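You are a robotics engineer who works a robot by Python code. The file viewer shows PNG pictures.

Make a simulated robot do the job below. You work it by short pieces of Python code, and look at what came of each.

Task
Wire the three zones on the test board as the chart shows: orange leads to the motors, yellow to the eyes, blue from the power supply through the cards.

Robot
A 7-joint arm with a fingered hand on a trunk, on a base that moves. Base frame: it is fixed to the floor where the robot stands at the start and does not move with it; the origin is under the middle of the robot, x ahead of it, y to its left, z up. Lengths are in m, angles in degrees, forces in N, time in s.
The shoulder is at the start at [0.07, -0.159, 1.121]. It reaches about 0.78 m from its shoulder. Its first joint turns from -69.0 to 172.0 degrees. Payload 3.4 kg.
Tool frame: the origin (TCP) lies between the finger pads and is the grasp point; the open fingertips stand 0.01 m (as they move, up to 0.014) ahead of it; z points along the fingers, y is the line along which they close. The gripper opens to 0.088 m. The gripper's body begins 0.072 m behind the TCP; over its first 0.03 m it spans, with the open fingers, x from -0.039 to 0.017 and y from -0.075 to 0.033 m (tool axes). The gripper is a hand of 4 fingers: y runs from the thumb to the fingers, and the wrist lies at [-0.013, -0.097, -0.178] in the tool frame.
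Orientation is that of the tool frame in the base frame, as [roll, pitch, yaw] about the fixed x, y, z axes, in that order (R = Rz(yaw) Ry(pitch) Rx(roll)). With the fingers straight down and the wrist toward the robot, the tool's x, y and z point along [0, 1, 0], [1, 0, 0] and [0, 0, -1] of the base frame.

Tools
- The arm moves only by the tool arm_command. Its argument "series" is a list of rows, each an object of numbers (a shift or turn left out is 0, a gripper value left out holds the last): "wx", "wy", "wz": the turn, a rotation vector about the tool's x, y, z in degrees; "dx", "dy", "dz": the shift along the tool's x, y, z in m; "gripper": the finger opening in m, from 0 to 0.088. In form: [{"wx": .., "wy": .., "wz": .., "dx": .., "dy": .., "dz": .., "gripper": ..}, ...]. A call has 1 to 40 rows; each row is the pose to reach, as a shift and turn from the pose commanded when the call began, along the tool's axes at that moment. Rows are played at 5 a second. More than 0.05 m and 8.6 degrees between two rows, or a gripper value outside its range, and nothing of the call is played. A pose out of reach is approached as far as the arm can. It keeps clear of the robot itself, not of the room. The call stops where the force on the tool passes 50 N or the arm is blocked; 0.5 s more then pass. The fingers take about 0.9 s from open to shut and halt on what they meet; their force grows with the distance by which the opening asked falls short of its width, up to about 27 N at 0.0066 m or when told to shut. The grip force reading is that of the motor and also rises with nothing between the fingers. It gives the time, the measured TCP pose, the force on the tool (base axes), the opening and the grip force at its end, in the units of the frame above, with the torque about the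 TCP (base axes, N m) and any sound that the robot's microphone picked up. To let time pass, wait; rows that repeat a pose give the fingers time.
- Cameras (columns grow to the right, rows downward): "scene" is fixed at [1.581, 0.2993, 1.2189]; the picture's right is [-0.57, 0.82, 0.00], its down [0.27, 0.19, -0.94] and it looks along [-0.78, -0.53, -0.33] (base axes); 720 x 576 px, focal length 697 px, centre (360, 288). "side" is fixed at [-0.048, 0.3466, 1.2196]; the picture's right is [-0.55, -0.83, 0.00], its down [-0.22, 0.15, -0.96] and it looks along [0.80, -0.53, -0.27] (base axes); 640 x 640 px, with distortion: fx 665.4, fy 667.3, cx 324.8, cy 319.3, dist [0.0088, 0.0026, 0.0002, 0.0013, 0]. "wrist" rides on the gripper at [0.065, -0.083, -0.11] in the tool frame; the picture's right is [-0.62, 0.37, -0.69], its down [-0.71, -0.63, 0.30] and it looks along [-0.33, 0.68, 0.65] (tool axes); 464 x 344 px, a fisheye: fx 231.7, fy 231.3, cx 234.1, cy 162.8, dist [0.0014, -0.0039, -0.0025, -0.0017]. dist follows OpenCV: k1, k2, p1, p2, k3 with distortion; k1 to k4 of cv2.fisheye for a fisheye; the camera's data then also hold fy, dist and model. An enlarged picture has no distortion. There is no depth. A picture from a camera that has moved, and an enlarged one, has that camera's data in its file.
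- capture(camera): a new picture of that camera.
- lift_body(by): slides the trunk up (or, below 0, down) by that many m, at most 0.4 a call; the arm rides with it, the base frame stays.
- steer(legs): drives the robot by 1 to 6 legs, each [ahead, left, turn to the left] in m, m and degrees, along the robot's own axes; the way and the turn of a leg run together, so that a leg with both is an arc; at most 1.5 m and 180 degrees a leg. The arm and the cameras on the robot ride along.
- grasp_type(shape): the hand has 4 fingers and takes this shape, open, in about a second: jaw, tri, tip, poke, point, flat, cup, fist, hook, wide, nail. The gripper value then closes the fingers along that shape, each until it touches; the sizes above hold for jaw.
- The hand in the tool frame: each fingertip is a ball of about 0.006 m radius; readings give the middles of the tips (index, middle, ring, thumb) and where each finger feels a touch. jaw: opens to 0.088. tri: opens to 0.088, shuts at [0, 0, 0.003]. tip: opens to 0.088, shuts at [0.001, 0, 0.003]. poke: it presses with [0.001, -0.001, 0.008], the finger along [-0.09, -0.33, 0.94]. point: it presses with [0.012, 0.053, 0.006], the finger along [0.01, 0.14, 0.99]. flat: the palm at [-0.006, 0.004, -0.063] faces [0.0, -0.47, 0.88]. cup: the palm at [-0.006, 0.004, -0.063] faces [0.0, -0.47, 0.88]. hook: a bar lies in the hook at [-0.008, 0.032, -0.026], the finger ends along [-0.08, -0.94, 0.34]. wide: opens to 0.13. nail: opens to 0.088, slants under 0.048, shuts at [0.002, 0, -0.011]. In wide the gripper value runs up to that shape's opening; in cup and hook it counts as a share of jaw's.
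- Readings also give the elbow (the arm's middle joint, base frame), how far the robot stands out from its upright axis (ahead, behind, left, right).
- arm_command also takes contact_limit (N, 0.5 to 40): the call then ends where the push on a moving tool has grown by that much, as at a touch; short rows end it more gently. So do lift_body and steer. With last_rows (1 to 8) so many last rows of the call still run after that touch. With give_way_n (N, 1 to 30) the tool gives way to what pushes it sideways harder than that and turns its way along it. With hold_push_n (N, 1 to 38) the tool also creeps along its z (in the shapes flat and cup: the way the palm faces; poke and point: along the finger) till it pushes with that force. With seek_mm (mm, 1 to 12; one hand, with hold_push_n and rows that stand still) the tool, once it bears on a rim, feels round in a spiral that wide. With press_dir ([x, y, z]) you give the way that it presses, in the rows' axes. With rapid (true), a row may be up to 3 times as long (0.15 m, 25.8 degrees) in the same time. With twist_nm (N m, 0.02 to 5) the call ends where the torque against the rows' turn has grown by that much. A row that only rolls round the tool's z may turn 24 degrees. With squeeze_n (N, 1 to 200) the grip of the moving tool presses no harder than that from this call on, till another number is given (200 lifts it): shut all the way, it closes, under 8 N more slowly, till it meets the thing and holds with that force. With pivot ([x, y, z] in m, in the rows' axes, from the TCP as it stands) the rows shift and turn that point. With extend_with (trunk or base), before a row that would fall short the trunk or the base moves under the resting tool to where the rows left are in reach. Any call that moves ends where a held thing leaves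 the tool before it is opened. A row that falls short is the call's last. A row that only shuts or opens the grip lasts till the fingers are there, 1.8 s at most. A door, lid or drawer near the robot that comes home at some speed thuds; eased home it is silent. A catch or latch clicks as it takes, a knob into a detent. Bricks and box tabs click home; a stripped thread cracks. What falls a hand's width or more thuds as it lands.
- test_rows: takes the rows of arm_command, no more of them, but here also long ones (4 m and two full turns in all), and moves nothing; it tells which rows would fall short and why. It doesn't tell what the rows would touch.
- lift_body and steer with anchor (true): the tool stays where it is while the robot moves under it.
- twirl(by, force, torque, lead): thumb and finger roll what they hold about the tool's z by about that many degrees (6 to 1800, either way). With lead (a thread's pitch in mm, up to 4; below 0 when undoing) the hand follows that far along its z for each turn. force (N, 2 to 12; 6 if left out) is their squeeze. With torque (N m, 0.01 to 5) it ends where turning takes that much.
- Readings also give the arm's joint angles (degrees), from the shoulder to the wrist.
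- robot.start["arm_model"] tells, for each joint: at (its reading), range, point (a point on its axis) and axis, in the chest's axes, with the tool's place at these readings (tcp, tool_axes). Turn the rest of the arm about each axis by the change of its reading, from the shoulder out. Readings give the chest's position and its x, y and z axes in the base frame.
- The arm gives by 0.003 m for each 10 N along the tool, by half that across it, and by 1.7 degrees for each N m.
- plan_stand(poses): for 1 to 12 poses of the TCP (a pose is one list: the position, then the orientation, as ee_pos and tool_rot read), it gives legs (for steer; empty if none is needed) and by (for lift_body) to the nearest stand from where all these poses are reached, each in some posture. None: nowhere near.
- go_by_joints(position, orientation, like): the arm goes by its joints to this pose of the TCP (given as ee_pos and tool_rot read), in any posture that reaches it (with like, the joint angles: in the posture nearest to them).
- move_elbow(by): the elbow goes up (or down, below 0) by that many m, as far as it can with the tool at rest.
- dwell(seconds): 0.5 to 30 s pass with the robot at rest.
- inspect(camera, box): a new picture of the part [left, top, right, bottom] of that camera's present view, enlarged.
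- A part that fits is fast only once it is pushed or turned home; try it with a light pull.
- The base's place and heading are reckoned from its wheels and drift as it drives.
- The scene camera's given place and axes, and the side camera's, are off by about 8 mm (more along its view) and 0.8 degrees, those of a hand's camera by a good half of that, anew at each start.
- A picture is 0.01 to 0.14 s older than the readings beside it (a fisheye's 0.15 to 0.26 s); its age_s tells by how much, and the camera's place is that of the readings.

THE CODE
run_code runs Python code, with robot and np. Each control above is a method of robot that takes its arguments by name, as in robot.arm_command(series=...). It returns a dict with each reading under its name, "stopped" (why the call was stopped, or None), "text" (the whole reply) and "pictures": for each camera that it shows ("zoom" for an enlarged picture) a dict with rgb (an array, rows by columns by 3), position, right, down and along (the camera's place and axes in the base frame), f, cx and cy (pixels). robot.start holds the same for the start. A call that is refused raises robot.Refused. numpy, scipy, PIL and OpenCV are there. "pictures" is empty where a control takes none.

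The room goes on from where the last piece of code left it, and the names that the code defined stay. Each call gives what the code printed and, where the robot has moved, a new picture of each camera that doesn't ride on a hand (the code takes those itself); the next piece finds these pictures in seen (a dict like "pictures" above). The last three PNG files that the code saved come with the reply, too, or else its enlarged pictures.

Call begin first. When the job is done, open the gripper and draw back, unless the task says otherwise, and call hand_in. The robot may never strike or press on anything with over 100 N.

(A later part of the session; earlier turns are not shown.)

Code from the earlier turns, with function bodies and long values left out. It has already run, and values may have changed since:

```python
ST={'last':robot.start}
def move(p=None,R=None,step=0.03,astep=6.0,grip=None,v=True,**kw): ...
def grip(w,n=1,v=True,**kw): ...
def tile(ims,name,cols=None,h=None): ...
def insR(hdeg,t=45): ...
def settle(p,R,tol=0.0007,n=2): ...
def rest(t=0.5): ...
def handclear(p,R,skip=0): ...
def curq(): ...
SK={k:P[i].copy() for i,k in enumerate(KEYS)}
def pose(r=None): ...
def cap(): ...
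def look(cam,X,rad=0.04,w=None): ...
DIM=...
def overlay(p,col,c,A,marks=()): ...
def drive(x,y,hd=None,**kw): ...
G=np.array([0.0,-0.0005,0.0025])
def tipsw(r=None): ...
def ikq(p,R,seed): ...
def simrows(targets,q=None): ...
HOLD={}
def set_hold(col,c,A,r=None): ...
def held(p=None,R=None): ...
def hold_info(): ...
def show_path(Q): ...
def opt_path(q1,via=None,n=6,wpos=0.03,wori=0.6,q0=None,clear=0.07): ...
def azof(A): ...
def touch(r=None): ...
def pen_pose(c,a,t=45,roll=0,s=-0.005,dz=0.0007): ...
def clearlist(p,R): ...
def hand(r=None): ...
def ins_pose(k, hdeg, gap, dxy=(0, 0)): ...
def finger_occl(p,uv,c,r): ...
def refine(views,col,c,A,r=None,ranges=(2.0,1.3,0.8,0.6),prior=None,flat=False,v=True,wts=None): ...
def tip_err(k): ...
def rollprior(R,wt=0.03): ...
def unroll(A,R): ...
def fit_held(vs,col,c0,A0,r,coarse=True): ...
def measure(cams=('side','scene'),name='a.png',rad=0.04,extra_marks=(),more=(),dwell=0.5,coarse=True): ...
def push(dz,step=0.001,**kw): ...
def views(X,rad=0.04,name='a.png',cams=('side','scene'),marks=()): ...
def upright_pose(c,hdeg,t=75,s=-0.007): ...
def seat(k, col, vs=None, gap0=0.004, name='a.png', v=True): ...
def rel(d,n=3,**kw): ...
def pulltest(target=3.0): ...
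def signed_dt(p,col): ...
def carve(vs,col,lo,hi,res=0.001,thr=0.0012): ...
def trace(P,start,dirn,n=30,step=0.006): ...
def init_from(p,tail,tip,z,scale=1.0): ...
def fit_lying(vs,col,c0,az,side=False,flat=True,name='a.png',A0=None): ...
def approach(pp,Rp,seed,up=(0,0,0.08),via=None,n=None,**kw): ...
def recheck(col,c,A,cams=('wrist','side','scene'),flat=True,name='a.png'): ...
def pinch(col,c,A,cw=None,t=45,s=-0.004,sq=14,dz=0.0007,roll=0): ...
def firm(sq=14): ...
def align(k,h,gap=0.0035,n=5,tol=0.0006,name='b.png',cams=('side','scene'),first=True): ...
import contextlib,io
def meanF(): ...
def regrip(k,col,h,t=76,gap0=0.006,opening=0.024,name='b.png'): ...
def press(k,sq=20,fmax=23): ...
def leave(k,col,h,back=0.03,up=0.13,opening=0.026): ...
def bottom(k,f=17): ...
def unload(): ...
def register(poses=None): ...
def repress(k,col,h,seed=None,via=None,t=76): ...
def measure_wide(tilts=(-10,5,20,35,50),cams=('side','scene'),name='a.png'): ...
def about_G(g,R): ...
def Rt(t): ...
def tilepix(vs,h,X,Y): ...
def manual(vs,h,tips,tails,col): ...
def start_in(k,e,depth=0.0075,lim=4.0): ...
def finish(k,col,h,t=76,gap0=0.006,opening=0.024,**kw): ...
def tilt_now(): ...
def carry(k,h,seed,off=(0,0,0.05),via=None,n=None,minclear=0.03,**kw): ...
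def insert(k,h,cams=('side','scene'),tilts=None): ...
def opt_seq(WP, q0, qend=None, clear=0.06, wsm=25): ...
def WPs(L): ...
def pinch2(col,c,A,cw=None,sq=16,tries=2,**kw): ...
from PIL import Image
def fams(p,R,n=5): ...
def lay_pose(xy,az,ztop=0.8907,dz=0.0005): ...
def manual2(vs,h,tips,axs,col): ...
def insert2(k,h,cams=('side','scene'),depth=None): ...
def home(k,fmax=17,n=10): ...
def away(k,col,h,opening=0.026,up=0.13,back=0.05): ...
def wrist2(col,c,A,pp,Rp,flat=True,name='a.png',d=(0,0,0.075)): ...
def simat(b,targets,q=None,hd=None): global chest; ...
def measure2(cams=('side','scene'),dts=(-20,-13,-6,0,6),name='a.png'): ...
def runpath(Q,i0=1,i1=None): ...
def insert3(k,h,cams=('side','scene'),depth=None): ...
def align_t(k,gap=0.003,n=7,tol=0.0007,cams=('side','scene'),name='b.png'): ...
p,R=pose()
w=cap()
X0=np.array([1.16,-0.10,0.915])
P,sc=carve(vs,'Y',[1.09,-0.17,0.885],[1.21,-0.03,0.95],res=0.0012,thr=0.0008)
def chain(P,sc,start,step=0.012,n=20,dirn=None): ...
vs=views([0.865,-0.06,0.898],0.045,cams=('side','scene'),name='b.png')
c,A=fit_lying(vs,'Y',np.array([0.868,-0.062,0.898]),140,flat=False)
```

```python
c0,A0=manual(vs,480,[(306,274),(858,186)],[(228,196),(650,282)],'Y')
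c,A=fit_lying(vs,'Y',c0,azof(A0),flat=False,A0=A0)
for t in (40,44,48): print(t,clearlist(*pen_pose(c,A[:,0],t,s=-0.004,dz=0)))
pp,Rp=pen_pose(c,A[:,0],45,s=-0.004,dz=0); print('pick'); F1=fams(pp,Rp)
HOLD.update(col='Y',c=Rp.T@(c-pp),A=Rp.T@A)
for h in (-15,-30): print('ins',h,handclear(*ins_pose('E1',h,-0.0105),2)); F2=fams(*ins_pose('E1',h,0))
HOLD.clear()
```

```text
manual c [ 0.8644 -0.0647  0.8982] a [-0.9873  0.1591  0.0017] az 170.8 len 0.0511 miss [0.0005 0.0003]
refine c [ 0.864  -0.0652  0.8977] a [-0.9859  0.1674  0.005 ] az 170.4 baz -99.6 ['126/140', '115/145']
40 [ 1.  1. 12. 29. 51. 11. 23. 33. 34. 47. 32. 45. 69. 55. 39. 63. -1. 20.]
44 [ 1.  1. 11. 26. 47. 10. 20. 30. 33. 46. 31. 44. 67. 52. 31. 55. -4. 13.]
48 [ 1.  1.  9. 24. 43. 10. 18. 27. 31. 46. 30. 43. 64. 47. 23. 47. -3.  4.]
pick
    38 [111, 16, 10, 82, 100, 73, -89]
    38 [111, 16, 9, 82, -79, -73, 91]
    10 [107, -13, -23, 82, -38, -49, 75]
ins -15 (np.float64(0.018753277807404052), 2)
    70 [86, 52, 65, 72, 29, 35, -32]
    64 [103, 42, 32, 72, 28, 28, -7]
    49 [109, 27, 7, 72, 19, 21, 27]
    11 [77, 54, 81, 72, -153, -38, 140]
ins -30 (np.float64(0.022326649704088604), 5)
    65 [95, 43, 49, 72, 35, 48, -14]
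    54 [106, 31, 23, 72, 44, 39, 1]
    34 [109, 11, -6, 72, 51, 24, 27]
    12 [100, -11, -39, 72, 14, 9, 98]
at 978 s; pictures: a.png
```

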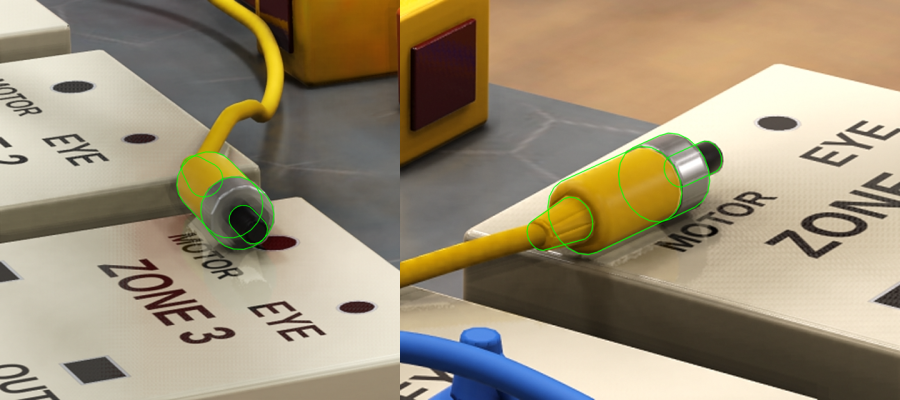

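```python
def pinch(col,c,A,cw=None,t=45,s=-0.004,sq=14,dz=0.0007,roll=0):
    cw=c if cw is None else cw
    pp,Rp=pen_pose(cw,A[:,0],t,roll=roll,s=s,dz=dz)
    move(pp+[0,0,0.005],Rp,step=0.006,v=False); settle(pp+[0,0,0.004],Rp,n=2)
    r=move(pp,Rp,step=0.002,contact_limit=3,v=False); e=pose()[0]-pp; print('at pinch: err mm',(e*1000).round(1),'F',r['contact_force'],r['stopped'] and 'stopped',touch())
    if np.linalg.norm(e)>0.0011 and not r['stopped']:
        rel(-e*[0.7,0.7,0.8 if not touch() else 0],n=1); print('   err mm',((pose()[0]-pp)*1000).round(1))
    r=grip(0.0,n=3,squeeze_n=sq,v=False); hand()
    set_hold(col,cw,A); hold_info()
    return pp,Rp
def offs():
    a=HOLD['A'][:,0]; n=np.array([a[2],0,-a[0]]); n/=np.linalg.norm(n); return round(float((HOLD['c']-G)@n*1000),1)
def holding(): return ST['last']['gripper_width' if 'gripper_width' in ST['last'] else [k for k in ST['last'] if k.startswith('gripper_') and k!='gripper_force'][0]]>0.002 and bool(touch())
print([k for k in ST['last']])
pp,Rp=pen_pose(c,A[:,0],37,s=-0.004,dz=0); print(clearlist(pp,Rp))
approach(pp,Rp,F1[0],up=(0,0,0.07),via=[(0.95,-0.09,1.09)],n=6)
move(pp+[0,0,0.022],Rp,step=0.012,v=False)
c,A,cw=recheck('Y',c,A,flat=True)
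```

```text
['stopped', 'text', 'time_s', 'ee_pos', 'tool_rot', 'contact_force', 'mean force', 'torque', 'gripper_width', 'gripper_force', 'shape', 'fingertips', 'joint angles', 'elbow', 'trunk travel left (down, up)', 'robot x, y, heading', 'stands out', 'chest position', 'chest axes', 'pictures']
[ 1.  1. 13. 31. 54. 12. 24. 36. 34. 47. 32. 45. 70. 58. 45. 69.  3. 27.]
  target [115.  22.  13.  89.  93.  70. -82.] margin 40
path cost 5.5 clear 0.068 self 0.162
t=986.1 pos [0.8711, -0.0639, 0.9691] rot [-179.8, 37.4, -9.1] F [0.1, 0.4, 0.1] T [0.05, -0.02, 0.01] w 0.0246 gf 0.0 stop None
  q [126.6, 24.9, 12.8, 94.5, 94.7, 75.6, -87.0]
refine c [ 0.864  -0.0652  0.8977] a [-0.9867  0.1625  0.005 ] az 170.6 baz -99.4 ['77/107', '122/141', '102/129']
moved mm [-0.1  0.1  0.1] wrist offset [-1.9  0.4  0. ]
at 988 s; pictures: scene, side, a.png
```

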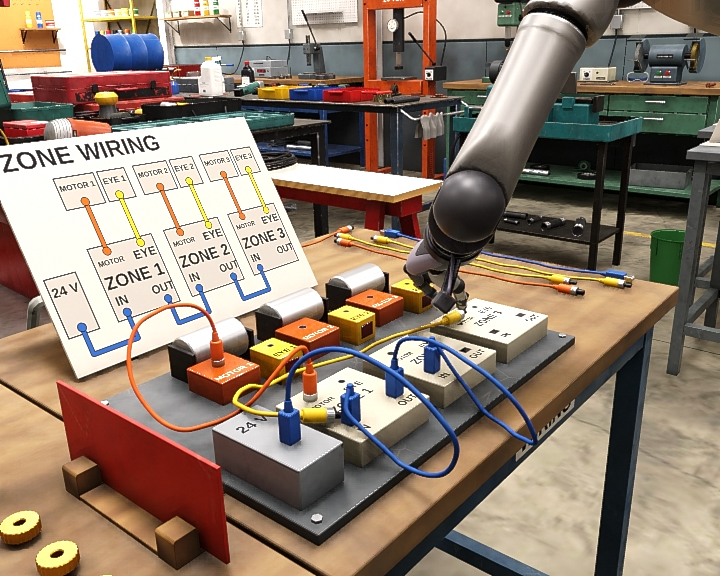

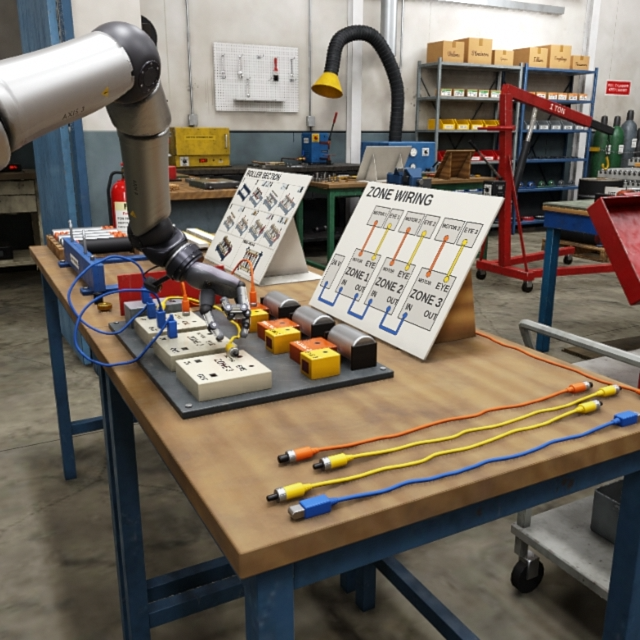

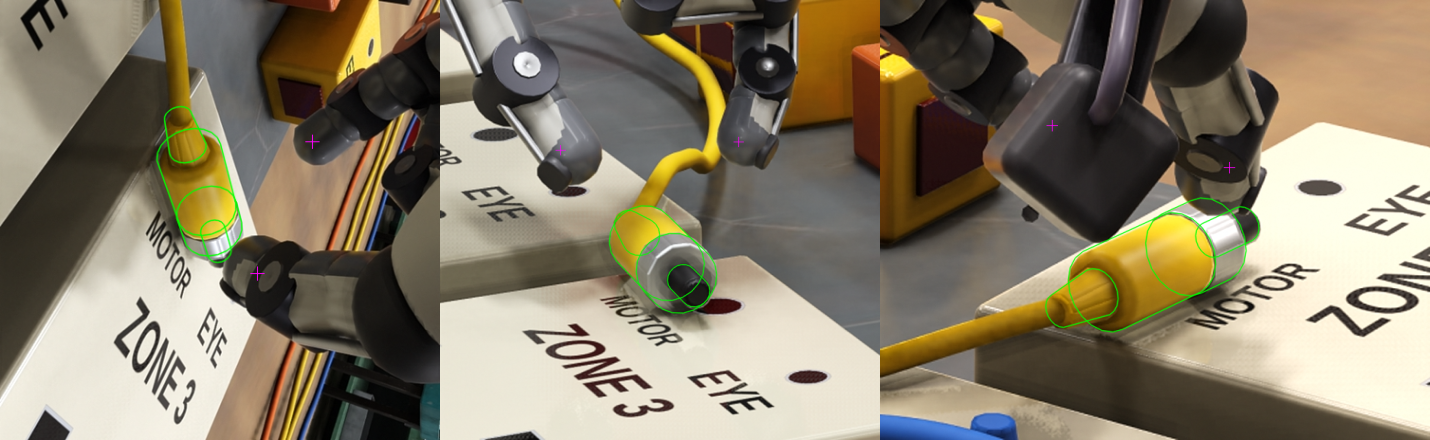

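```python
def holding(): return ST['last']['gripper_width']>0.002 and bool(touch())
pp,Rp=pinch2('Y',c,A,c+(cw-c)*0.6,t=38,s=-0.004,sq=14,dz=-0.0003)
move(pose()[0]+[0.002,-0.003,0.045],step=0.01,v=False)
assert holding()
measure(cams=('side','scene'),coarse=False,name='c.png'); print('offset',offs())
pi_,Ri=ins_pose('E1',-25,0); q=ikq(pi_,Ri,[100,38,36,72,38,40,-5]); qu,mm,cl=simrows([(pi_+[0,0,0.035],Ri)],q)
Q,cl,so=opt_path(qu,[(0.92,-0.11,1.02),(1.01,-0.17,1.02)],5); show_path(Q)
if cl>0.025: runpath(Q); measure2(dts=(-10,-4,2))
print('offset',offs())
```

```text
at pinch: err mm [-1.2 -0.6  0.2] F [-0.3, -0.4, 1.3] None ['touch: [-, -, -, [0.0033, -0.0206, 0.0097]]']
z 0.8999 F [0.29, -0.22, 1.12] gf 0.0 tips [[0.2, 17.7, 4.5], [-0.6, -17.4, 2.5]] 
   err mm [-0.7 -0.4  0.5]
   w 0.0087 gf 6.2 idx [ 0.3 10.6  3.1] thb [  0.1 -10.5   3. ] ['touch: [[-0.0002, 0.0084, 0.0027], -, -, [0.0, -0.0069, 0.0027]]']
in hand c [-3.  -0.5  4. ] tilt 37.9 skew -0.3 b [-0.001  1.     0.007]
at pinch: err mm [0.9 0.  0. ] F [0.0, 0.5, -0.5] None []
   w 0.0085 gf 6.1 idx [0.8 8.6 3.9] thb [ -0.2 -11.9   2.7] ['touch: [[0.001, 0.0066, 0.0041], -, -, [0.0001, -0.0077, 0.0032]]']
in hand c [-3.6 -0.9  5.1] tilt 37.9 skew -0.4 b [-0.007  1.     0.003]
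refine c [ 0.8631 -0.0675  0.9424] a [-0.9833  0.1817  0.0043] az 169.5 baz -100.5 ['108/116', '5/6']
in hand c [-5.5 -1.8  5.5] tilt 38.0 skew -1.5 b [-0.021  1.     0.014]
   w 0.0093 gf 6.2 idx [0.8 8.6 3.9] thb [ -0.7 -13.    2.7] ['touch: [[0.0008, 0.0053, 0.0033], -, -, [-0.0007, -0.0074, 0.0026]]']
offset -1.1
path cost 3.8 clear 0.041 self 0.174
[121.  24.  13.  91.  94.  74. -86.] [ 0.87  -0.069  0.944] a [-0.98  0.18  0.01] y [-0.16 -0.99 -0.  ] elbow [0.81 0.09 1.31]
[129.  31.  17.  95.  84.  74. -73.] [ 0.9   -0.094  0.985] a [-0.93  0.21 -0.29] y [-0.23 -0.96  0.13] elbow [0.77 0.09 1.33]
[132.  37.  21.  97.  74.  71. -58.] [ 0.935 -0.121  1.016] a [-0.79  0.17 -0.59] y [-0.32 -0.92  0.21] elbow [0.74 0.08 1.33]
[128.  41.  26.  95.  60.  63. -40.] [ 0.982 -0.151  1.017] a [-0.54  0.08 -0.84] y [-0.4 -0.9  0.2] elbow [0.73 0.07 1.31]
[118.  43.  31.  88.  43.  53. -21.] [ 1.023 -0.182  1.003] a [-0.25  0.01 -0.97] y [-0.44 -0.89  0.13] elbow [0.73 0.06 1.28]
[105.  44.  36.  78.  26.  42.   0.] [ 1.049 -0.205  0.965] a [-0. -0. -1.] y [-0.42 -0.91  0.03] elbow [0.74 0.05 1.23]
t=1005.1 pos [1.0524, -0.2024, 0.9646] rot [177.9, -52.1, -23.1] F [-0.2, -0.2, 0.2] T [0.0, -0.01, -0.02] w 0.0094 gf 6.3 stop None
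  q [105.9, 43.1, 35.2, 78.3, 26.4, 41.7, 0.9]
[82, 68, 76]
refine c [ 1.0538 -0.2066  0.9598] a [-0.1462  0.001  -0.9892] az 179.6 baz -114.5 ['103/106', '78/87']
in hand c [-1.6 -0.9  4.9] tilt 30.2 skew 2.1 b [ 0.033  0.999 -0.018]
   w 0.0095 gf 6.2 idx [2.  9.3 3.4] thb [ -0.1 -13.4   2.1] ['touch: [[0.0007, 0.0054, 0.0026], -, -, [-0.0001, -0.008, 0.0026]]']
offset 1.3
at 1006 s; pictures: scene, side, c.png, a.png
```

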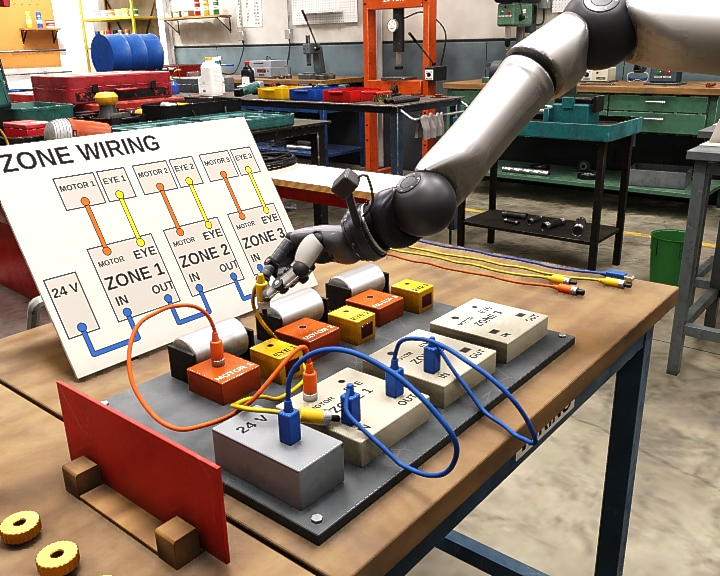

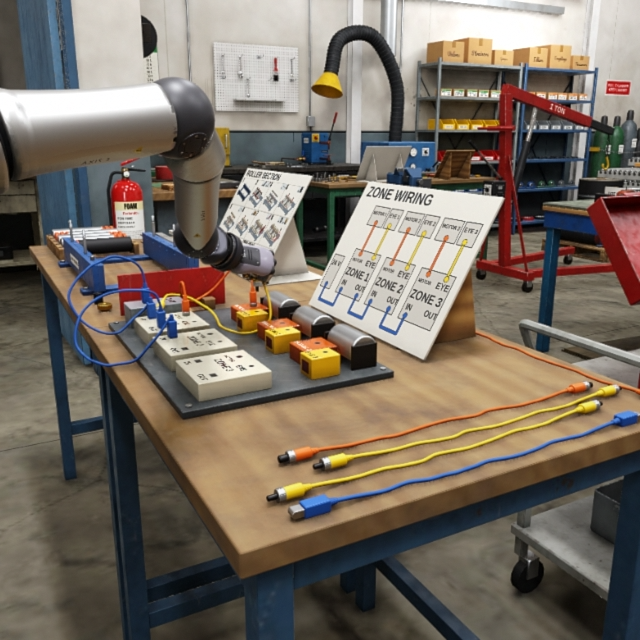

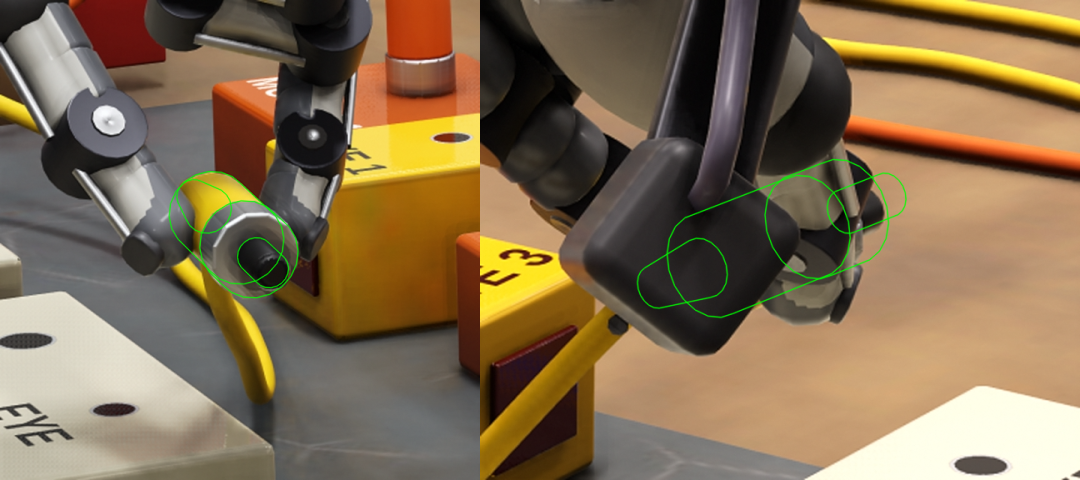

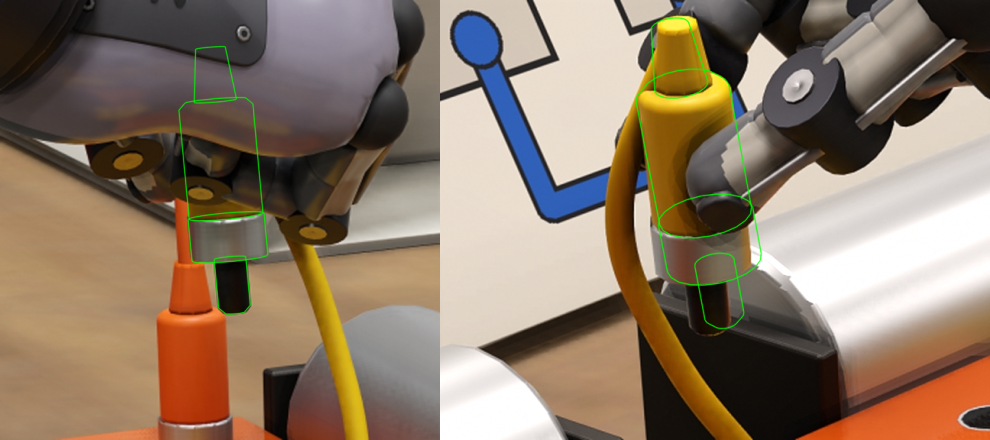

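```python
vs=ST['vs']; c,A=manual2(vs,440,[(233,311),(709,331)],[(221,140),(677,24)],'Y')
c,A=refine(vs,'Y',c,A,ST['last'],ranges=(1.0,0.7,0.6)); set_hold('Y',c,A); hold_info(); print(offs())
print(handclear(*ins_pose('E1',-25,-0.0105),2))
pi_,Ri=ins_pose('E1',-25,0.008); move(pi_,Ri,step=0.012,v=False)
measure(coarse=False,extra_marks=[SK['E1']]); tip_err('E1'); print(offs())
```

```text
manual2 [ 1.0516 -0.208   0.9595] [ 0.0494  0.0174 -0.9986] [0.0002 0.0077]
refine c [ 1.0523 -0.2077  0.9596] a [ 0.0153  0.0067 -0.9999] az 23.7 baz -180.0 ['63/78', '68/84']
in hand c [-2.3  0.7  4.4] tilt 38.5 skew -2.1 b [-0.577  0.42  -0.7  ]
0.0
(np.float64(0.019031277572046264), 5)
refine c [ 1.0528 -0.2027  0.9294] a [-0.0954 -0.0611 -0.9936] az -147.4 baz 179.8 ['87/96', '125/136']
in hand c [-1.  -1.3  7.3] tilt 35.0 skew 3.4 b [-0.5    0.417 -0.759]
   w 0.0095 gf 6.0 idx [2.  9.3 3.4] thb [ -0.9 -13.4   2.4] ['touch: [[0.0019, 0.0057, 0.0034], -, -, [0.0002, -0.0082, 0.0023]]']
tip-socket mm [-0.4  0.   7.5] lean deg [-5.5 -3.5] 
3.3
at 1007 s; pictures: scene, side, a.png
```

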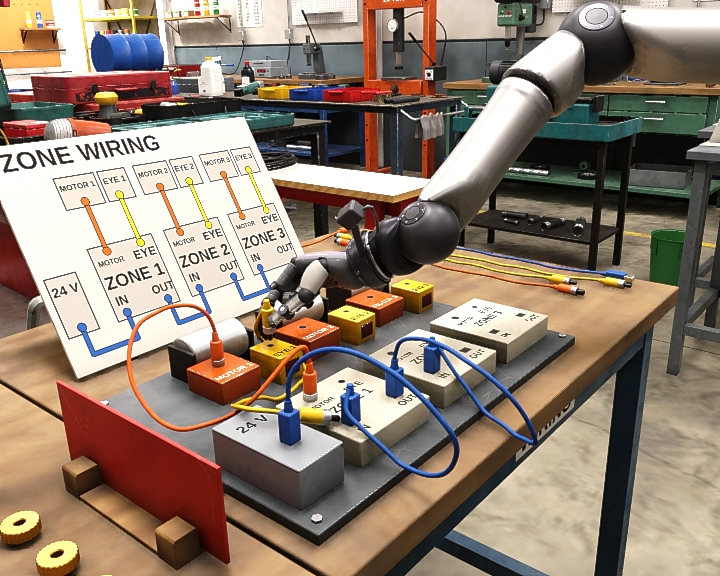

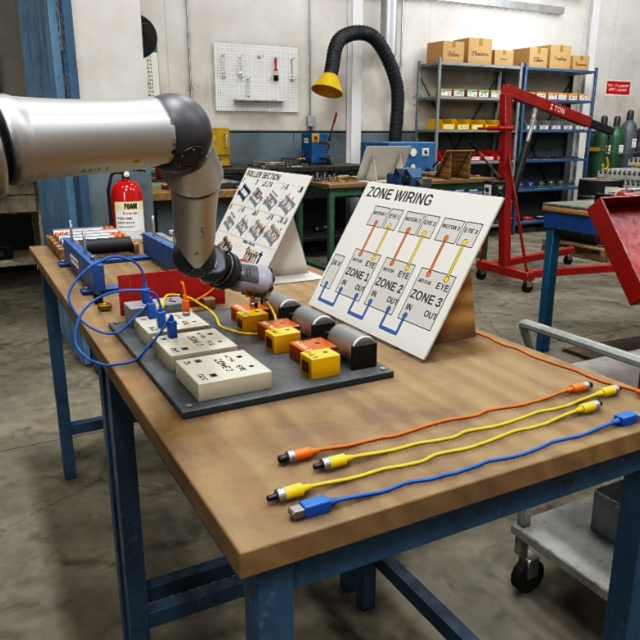

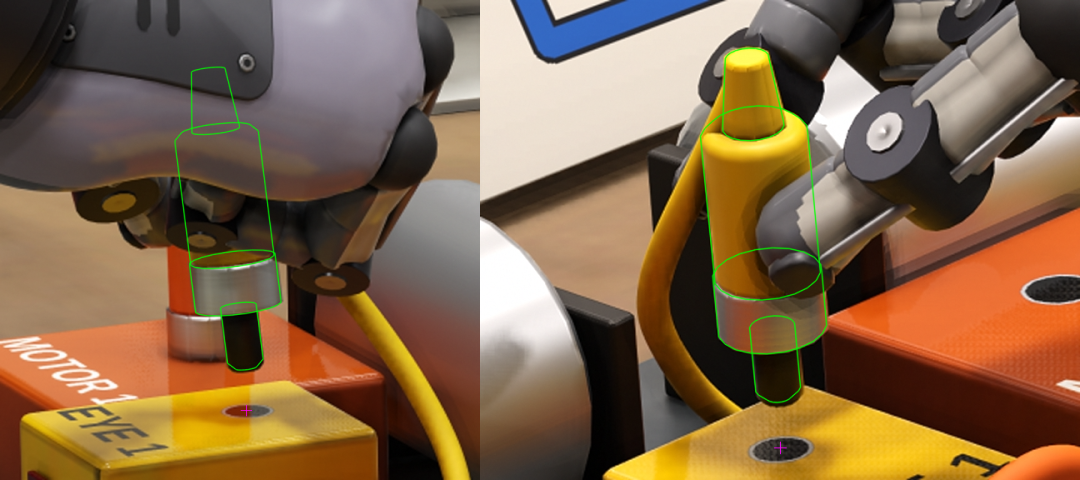

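```python
def align_t(k,gap=0.003,n=6,tol=0.0008,cams=('side','scene'),name='b.png',dwell=0.5):
    d=DIM[HOLD['col']]
    for i in range(n):
        p0,R0=pose(); c,A=held(); t=c+A[:,0]*(d['L']+d['tl']); e=SK[k]+[0,0,gap]-t
        if np.hypot(e[0],e[1])<tol and abs(e[2])<0.004 and t[2]-SK[k][2]>0.0005: hold_info(); hand(); return t-SK[k]
        if i==n-1: break
        g=0.9 if np.hypot(e[0],e[1])>0.002 else 0.6
        move(p0+e*[g,g,0.6],R0,v=False)
        if not holding(): print('LOST'); return None
        with contextlib.redirect_stdout(io.StringIO()) as f_:
            measure(cams=cams,extra_marks=[SK[k]],name=name,coarse=False,dwell=dwell)
        print(f_.getvalue().split('\n')[0][-24:],offs(),end=' '); tip_err(k)
    return None
pi_,Ri=ins_pose('E1',-25,0.004); move(pi_,Ri,step=0.008,astep=4,v=False)
measure(coarse=False,extra_marks=[SK['E1']],name='c.png'); tip_err('E1')
e=align_t('E1')
if e is not None:
    d=start_in('E1',e,depth=0.006); seat('E1','Y',gap0=0.0105-d+0.001)
```

```text
refine c [ 1.0501 -0.2047  0.9265] a [ 0.0212  0.0483 -0.9986] az 66.3 baz 179.1 ['56/64', '143/158']
in hand c [-1.   0.6  6.1] tilt 34.9 skew 0.2 b [-0.518  0.418 -0.746]
   w 0.0095 gf 6.8 idx [2.  9.3 3.4] thb [ -0.9 -13.4   2.4] ['touch: [[0.0004, 0.006, 0.0026], -, -, [-0.0005, -0.008, 0.0017]]']
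tip-socket mm [-0.   0.7  4.4] lean deg [1.2 2.8] 
in hand c [-1.   0.6  6.1] tilt 34.9 skew 0.2 b [-0.518  0.418 -0.746]
   w 0.0095 gf 6.8 idx [2.  9.3 3.4] thb [ -0.9 -13.4   2.4] ['touch: [[0.0004, 0.006, 0.0026], -, -, [-0.0005, -0.008, 0.0017]]']
dz -6.1 F [0.1, -0.1, 1.4] stop None
   w 0.0095 gf 6.1 idx [2.  9.3 3.4] thb [  0.7 -11.8   1.7] ['touch: [[0.0012, 0.006, 0.0022], -, -, [-0.0002, -0.0079, 0.0021]]']
z 0.9226 F [-0.2, 0.55, 1.78] gf 13.7 tips [[1.4, 9.1, 4.3], [-0.5, -12.2, 1.7]] 
z 0.9215 F [0.19, -0.76, 4.41] gf 14.0 tips [[1.4, 9.1, 4.3], [-0.1, -11.6, 1.6]] 
z 0.9201 F [-0.04, -0.48, 5.28] gf 13.6 tips [[1.4, 9.1, 4.3], [-0.1, -11.6, 1.6]] 
estimated depth mm 6.3
seat E1 gap mm [-0.2 -0.6  5.6] lean [0.8 2.3] score 180
at 1015 s; pictures: scene, side, c.png, a.png
```

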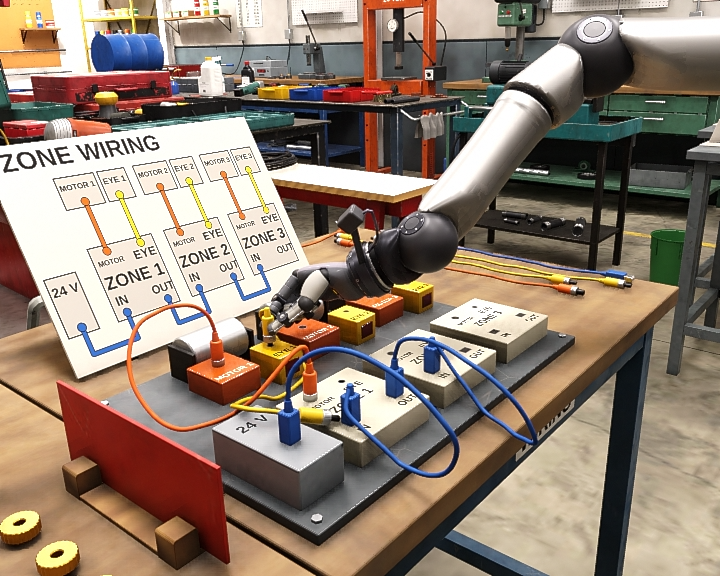

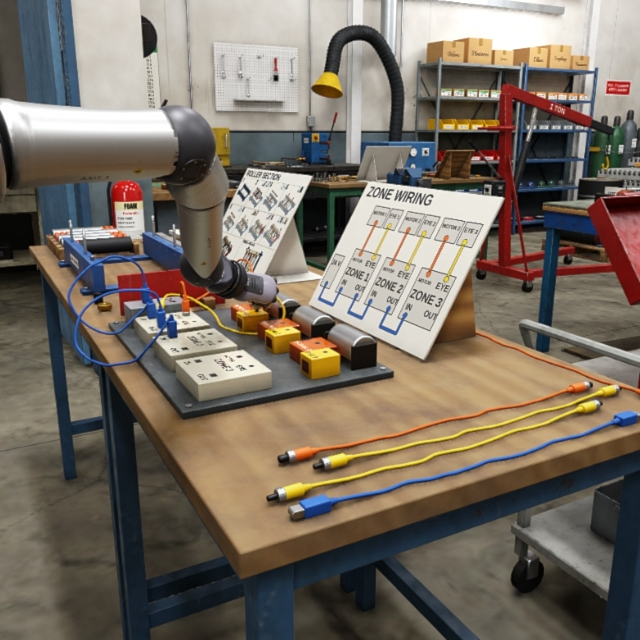

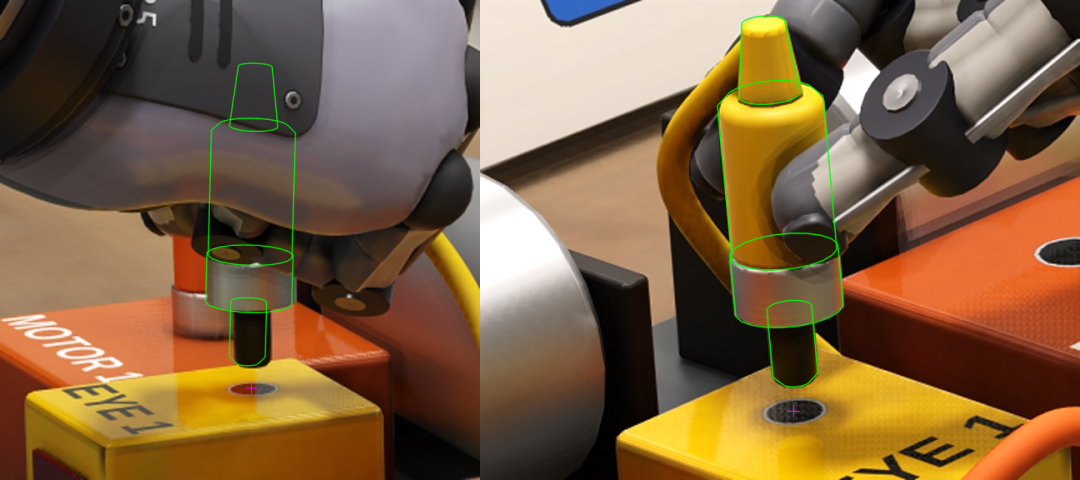

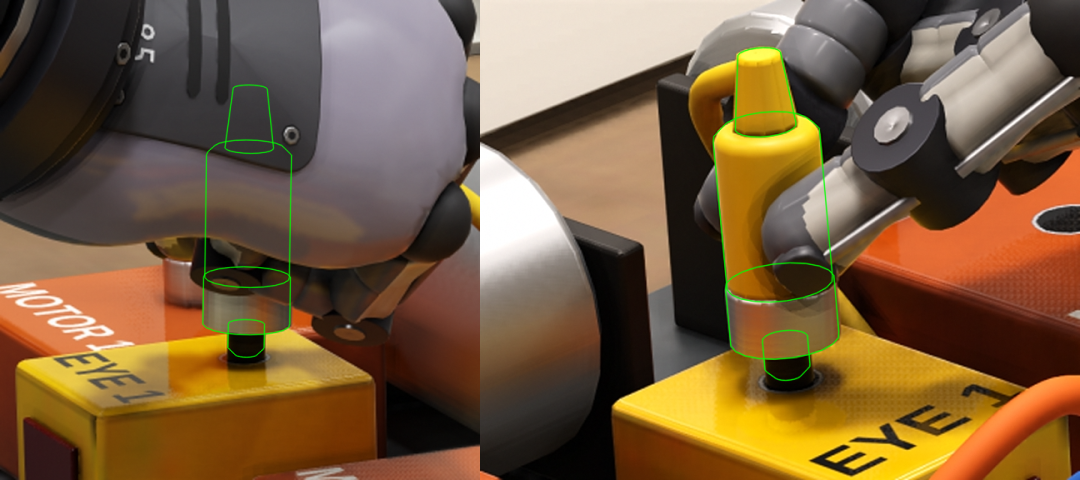

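```python
grip(0.0,n=2,squeeze_n=20,v=False); hand()
s=home('E1'); print(s)
if s: away('E1','Y',-25)
else: seat('E1','Y',gap0=0.003)
```

```text
w 0.0061 gf 19.7 idx [1.6 7.4 4.3] thb [ -0.1 -11.6   1.6] ['touch: [[0.0007, 0.0059, 0.0033], -, -, [0.0005, -0.0079, 0.0022]]']
z 0.9201 F [0.21, 0.3, 7.52] gf 20.6 tips [[0.5, 8.0, 4.0], [-1.5, -11.9, 2.0]] 
z 0.9189 F [-0.32, -0.18, 9.14] gf 19.7 tips [[0.5, 8.0, 4.0], [0.1, -12.1, 1.5]] 
z 0.9179 F [0.27, 0.04, 11.3] gf 19.8 tips [[0.5, 8.0, 4.0], [0.1, -12.1, 1.5]] 
z 0.9145 F [0.09, -0.01, 8.79] gf 20.3 tips [[0.5, 8.0, 4.0], [0.1, -12.1, 1.5]] ['heard: snap']
z 0.9139 F [0.04, -0.21, 11.28] gf 20.2 tips [[1.3, 8.0, 2.8], [0.1, -12.1, 1.5]] 
z 0.9135 F [-0.82, 1.11, 13.84] gf 20.4 tips [[1.3, 8.0, 2.8], [0.1, -12.1, 1.5]] 
True
z 0.9143 F [-0.48, 0.73, 7.52] gf 20.3 tips [[1.3, 8.0, 2.8], [0.1, -12.1, 1.5]] 
z 0.9151 F [0.33, -0.88, 4.79] gf 20.1 tips [[1.3, 8.0, 2.8], [-1.2, -12.5, 1.5]] 
z 0.9154 F [0.58, -0.13, 2.84] gf 20.6 tips [[1.3, 8.0, 2.8], [-1.2, -12.5, 1.5]] 
seat E1 gap mm [-0.3 -0.3 -0.5] lean [ 0.2 -0.2] score 287
at 1030 s; pictures: scene, side, b.png
```

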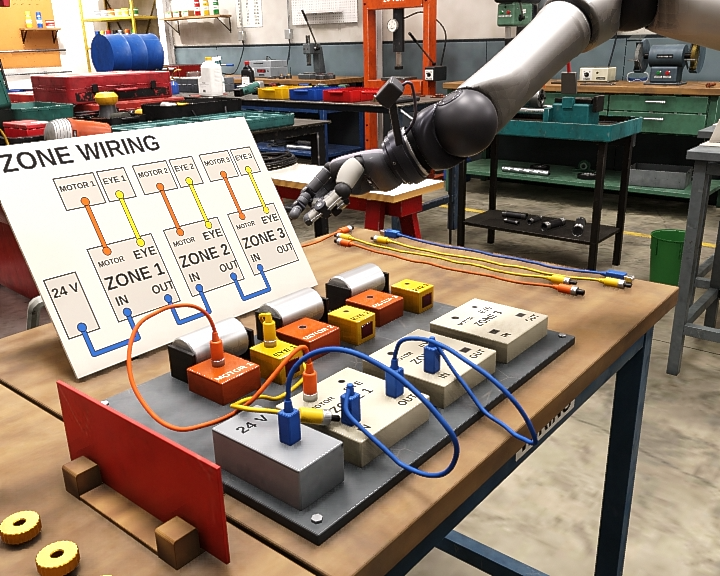

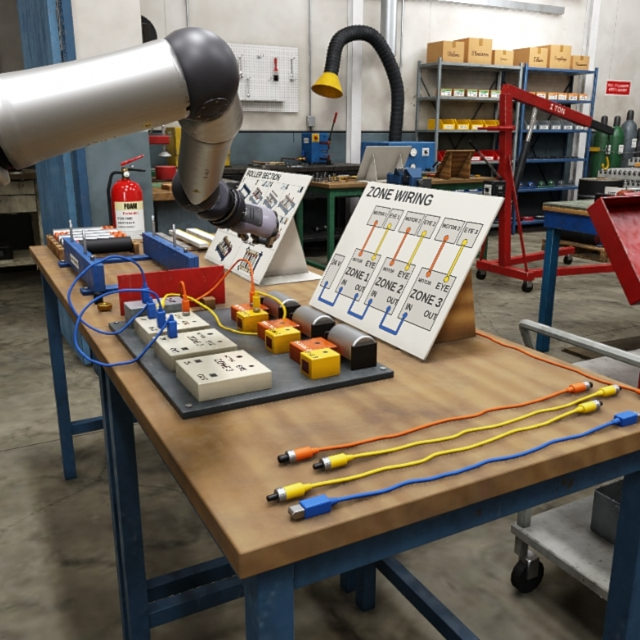

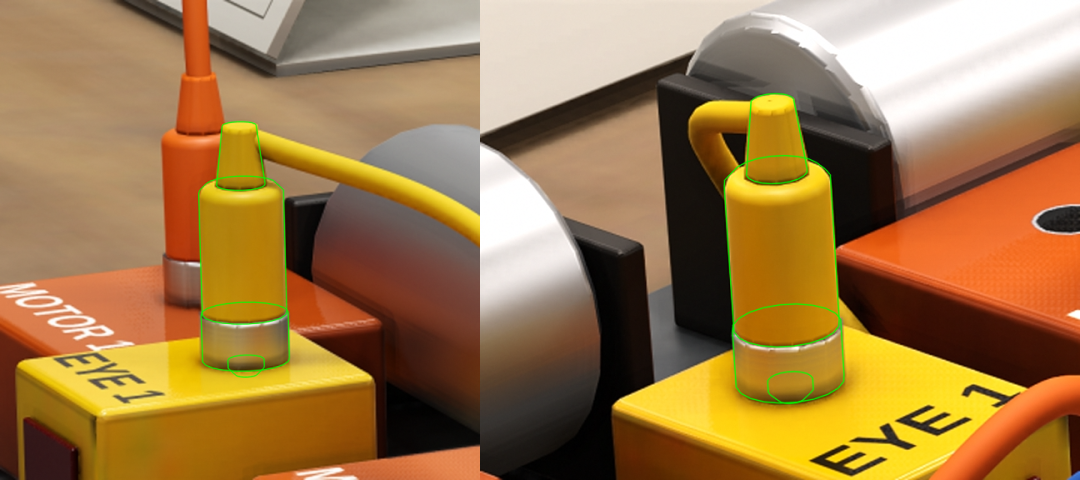

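```python
p,R=pose(); tg=(np.array([1.12,-0.13,1.07]),insR(0,75)); q,mm,cl=simrows([tg]); print(q,mm,cl)
if mm>5: move(*tg,v=False)
rest()
X0=np.array([1.16,-0.10,0.915]); vs=views(X0,0.075,cams=('side','scene','wrist'),name=None)
P,sc=carve(vs,'Y',[1.12,-0.17,0.885],[1.22,-0.03,0.95],res=0.0012,thr=0.0008)
for y in np.arange(-0.05,-0.165,-0.01):
    k=np.abs(P[:,1]-y)<0.0015
    if k.sum(): print('%.3f'%y,k.sum(),P[k].mean(0).round(4),np.ptp(P[k],axis=0).round(3))
tile([overlay(p,None,None,None,P[::max(1,len(P)//40)]) for p in vs],'a.png',h=440)
for hd_ in (0,-15):
    Rc=insR(90+hd_,90); print(hd_,Rc.round(2)); fams(np.array([1.189,-0.097,0.912]),Rc)
```

```text
[121.8032  24.8661  33.6193  65.2121  97.2361  48.7487 -87.7538] 39.78400043779041 0.1215325953532947
-0.050 34 [ 1.1562 -0.0506  0.9065] [0.01  0.002 0.005]
-0.060 31 [ 1.1594 -0.0606  0.9076] [0.011 0.001 0.01 ]
-0.080 27 [ 1.1886 -0.0799  0.9145] [0.006 0.002 0.004]
-0.090 12 [ 1.1933 -0.0901  0.915 ] [0.002 0.001 0.002]
-0.100 12 [ 1.1943 -0.0998  0.9134] [0.002 0.001 0.002]
-0.110 6 [ 1.1936 -0.109   0.9118] [0.002 0.001 0.001]
-0.130 27 [ 1.1836 -0.1298  0.9037] [0.005 0.001 0.004]
-0.140 58 [ 1.1732 -0.1401  0.896 ] [0.012 0.002 0.005]
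-0.150 80 [ 1.1509 -0.1501  0.887 ] [0.02  0.001 0.005]
0 [[ 0.  1.  0.]
 [ 1. -0.  0.]
 [ 0.  0. -1.]]
-15 [[ 0.26  0.97  0.  ]
 [ 0.97 -0.26  0.  ]
 [ 0.    0.   -1.  ]]
at 1033 s; pictures: scene, side, a.png
```

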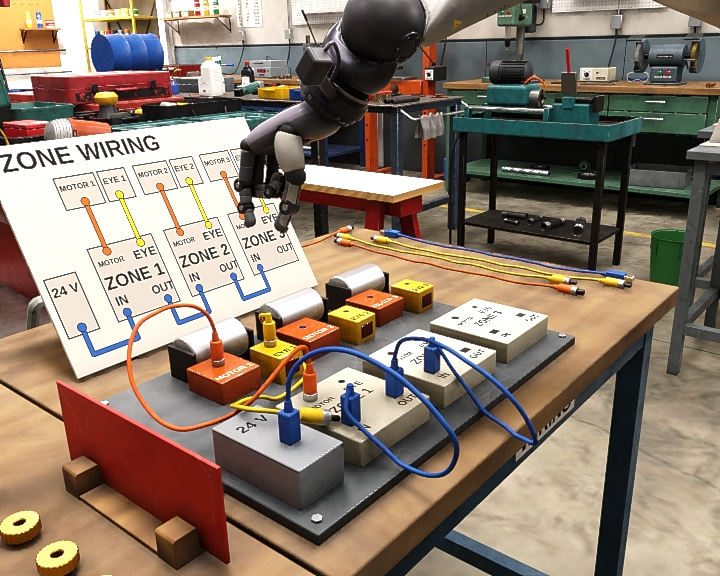

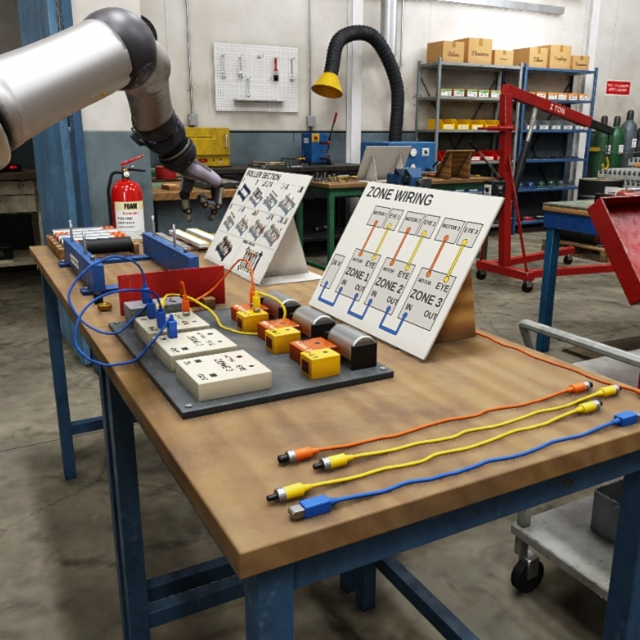

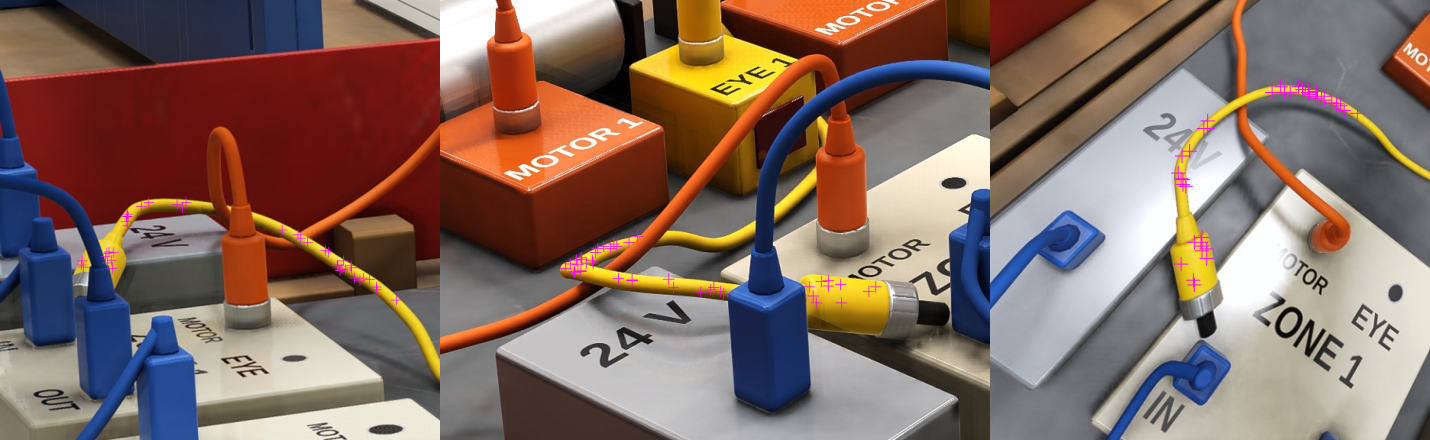

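```python
p,R=pose(); move(p+[-0.06,0.04,0.02],v=False)
drive(0.82,0.44); register()
Xc=np.array([1.1943,-0.099,0.9135]); Rc=insR(88,90); pc=Xc-Rc@G
F=fams(pc,Rc); print(clearlist(pc,Rc)); print(curq())
```

```text
t=1035.3 pos [1.1353, -0.1412, 1.0887] rot [-179.9, -14.7, 0.4] F [0.0, 0.5, -0.4] T [0.03, 0.0, 0.0] w 0.0238 gf 0.1 stop None
base [  0.8182   0.4378 -40.4323]
reg n=9 yaw -0.16 shift [-2.5965 -1.1767] med res 0.50
    61 [94, 38, 60, 64, -56, -32, -29]
    47 [108, 24, 24, 64, 3, -24, -62]
    37 [111, 15, 7, 64, 38, -28, -83]
    22 [110, 0, -17, 64, -106, 40, 82]
    21 [94, 38, 60, 64, 125, 32, 151]
[  4.   4.  22.  37.  51.  19.  31.  39.  38.  43.  37.  43.  71.  55.  64. 112.  83.  93.]
[132.2  29.7  32.1  79.2  92.9  56.7 -76. ]
at 1037 s; pictures: scene, side
```

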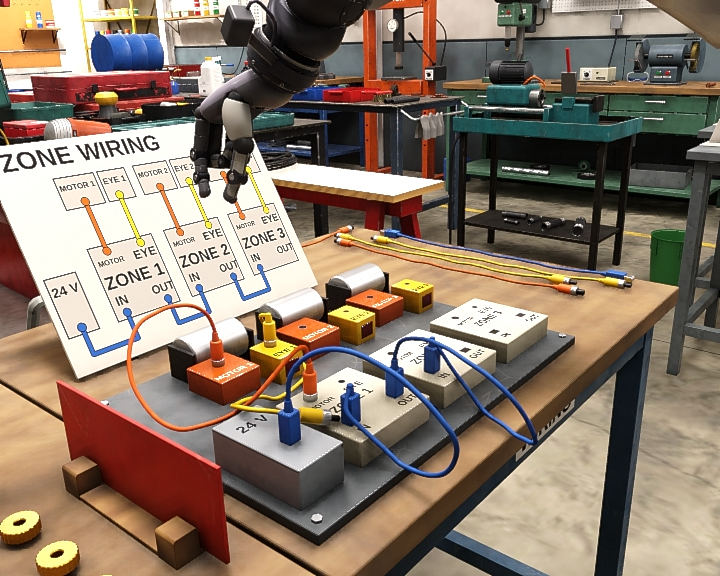

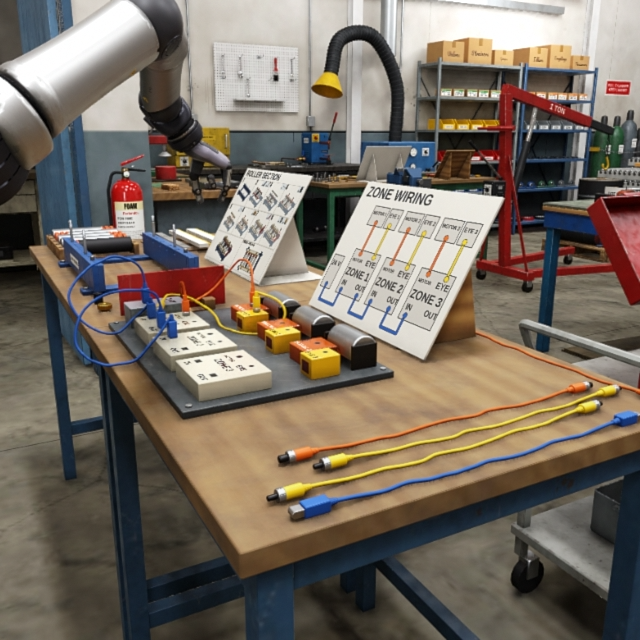

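```python
grip(0.013,n=2,v=False)
approach(pc,Rc,F[0],up=(0,0,0.10),n=4)
move(pc+[0,0,0.02],Rc,step=0.012,v=False); settle(pc+[0,0,0.012],Rc); rest()
vs=views(Xc+[0,0,0.008],0.035,cams=('side','scene','wrist'),name=None)
tile([overlay(p,None,None,None,list(tipsw()[[0,3]])+[Xc]) for p in vs],'a.png',h=440)
```

```text
target [ 95.  38.  58.  64. -53. -32. -30.] margin 61
path cost 10.7 clear 0.077 self 0.169
t=1043.9 pos [1.2004, -0.0952, 1.0145] rot [180.0, 0.0, 88.1] F [-0.6, 0.4, -1.2] T [0.01, 0.01, -0.01] w 0.0127 gf 0.1 stop None
  q [108.8, 39.1, 54.9, 68.8, -52.4, -39.8, -24.6]
at 1047 s; pictures: scene, side, a.png
```

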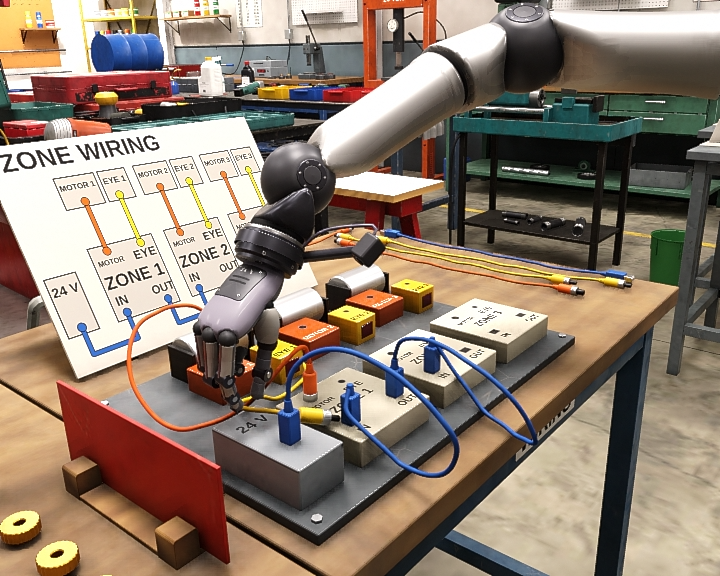

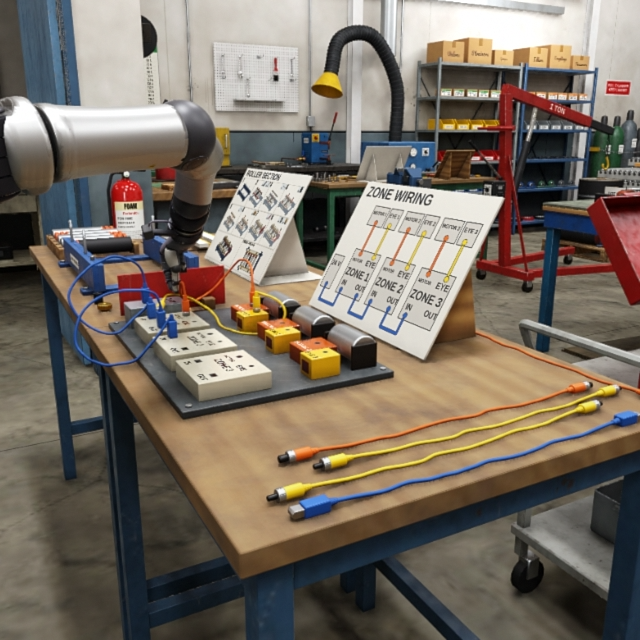

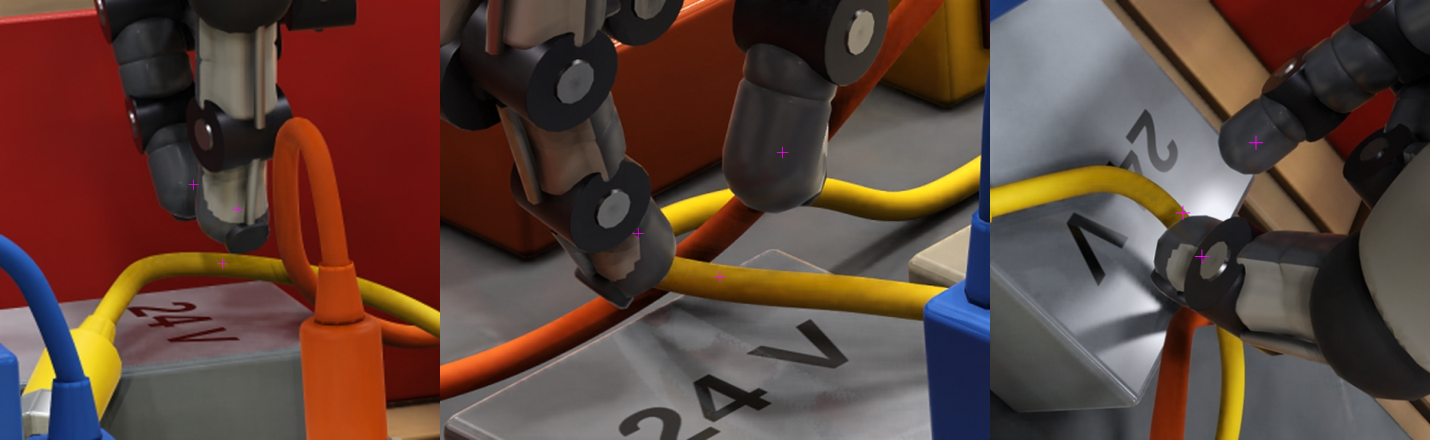

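```python
r=move(pc+[0,0,0.0008],Rc,step=0.003,contact_limit=2.5,v=False); print((pose()[0]-pc)*1000,r['stopped'],touch())
grip(0.0,n=3,squeeze_n=8,v=False); hand()
vs=views(Xc,0.03,cams=('side','scene','wrist'),name='b.png')
p,R=pose(); move(p+[-0.003,-0.01,0.03],step=0.008,v=False); move(p+[-0.02,-0.03,0.085],step=0.012,v=False); hand()
```

```text
[ 0.0934 -0.792   2.2   ] None []
   w 0.0002 gf 8.1 idx [2.8 5.9 4.5] thb [ 0.2 -4.9  3.5] []
   w 0.0002 gf 8.5 idx [2.8 6.2 4.9] thb [ 0.2 -4.9  3.5] []
at 1053 s; pictures: scene, side, b.png
```

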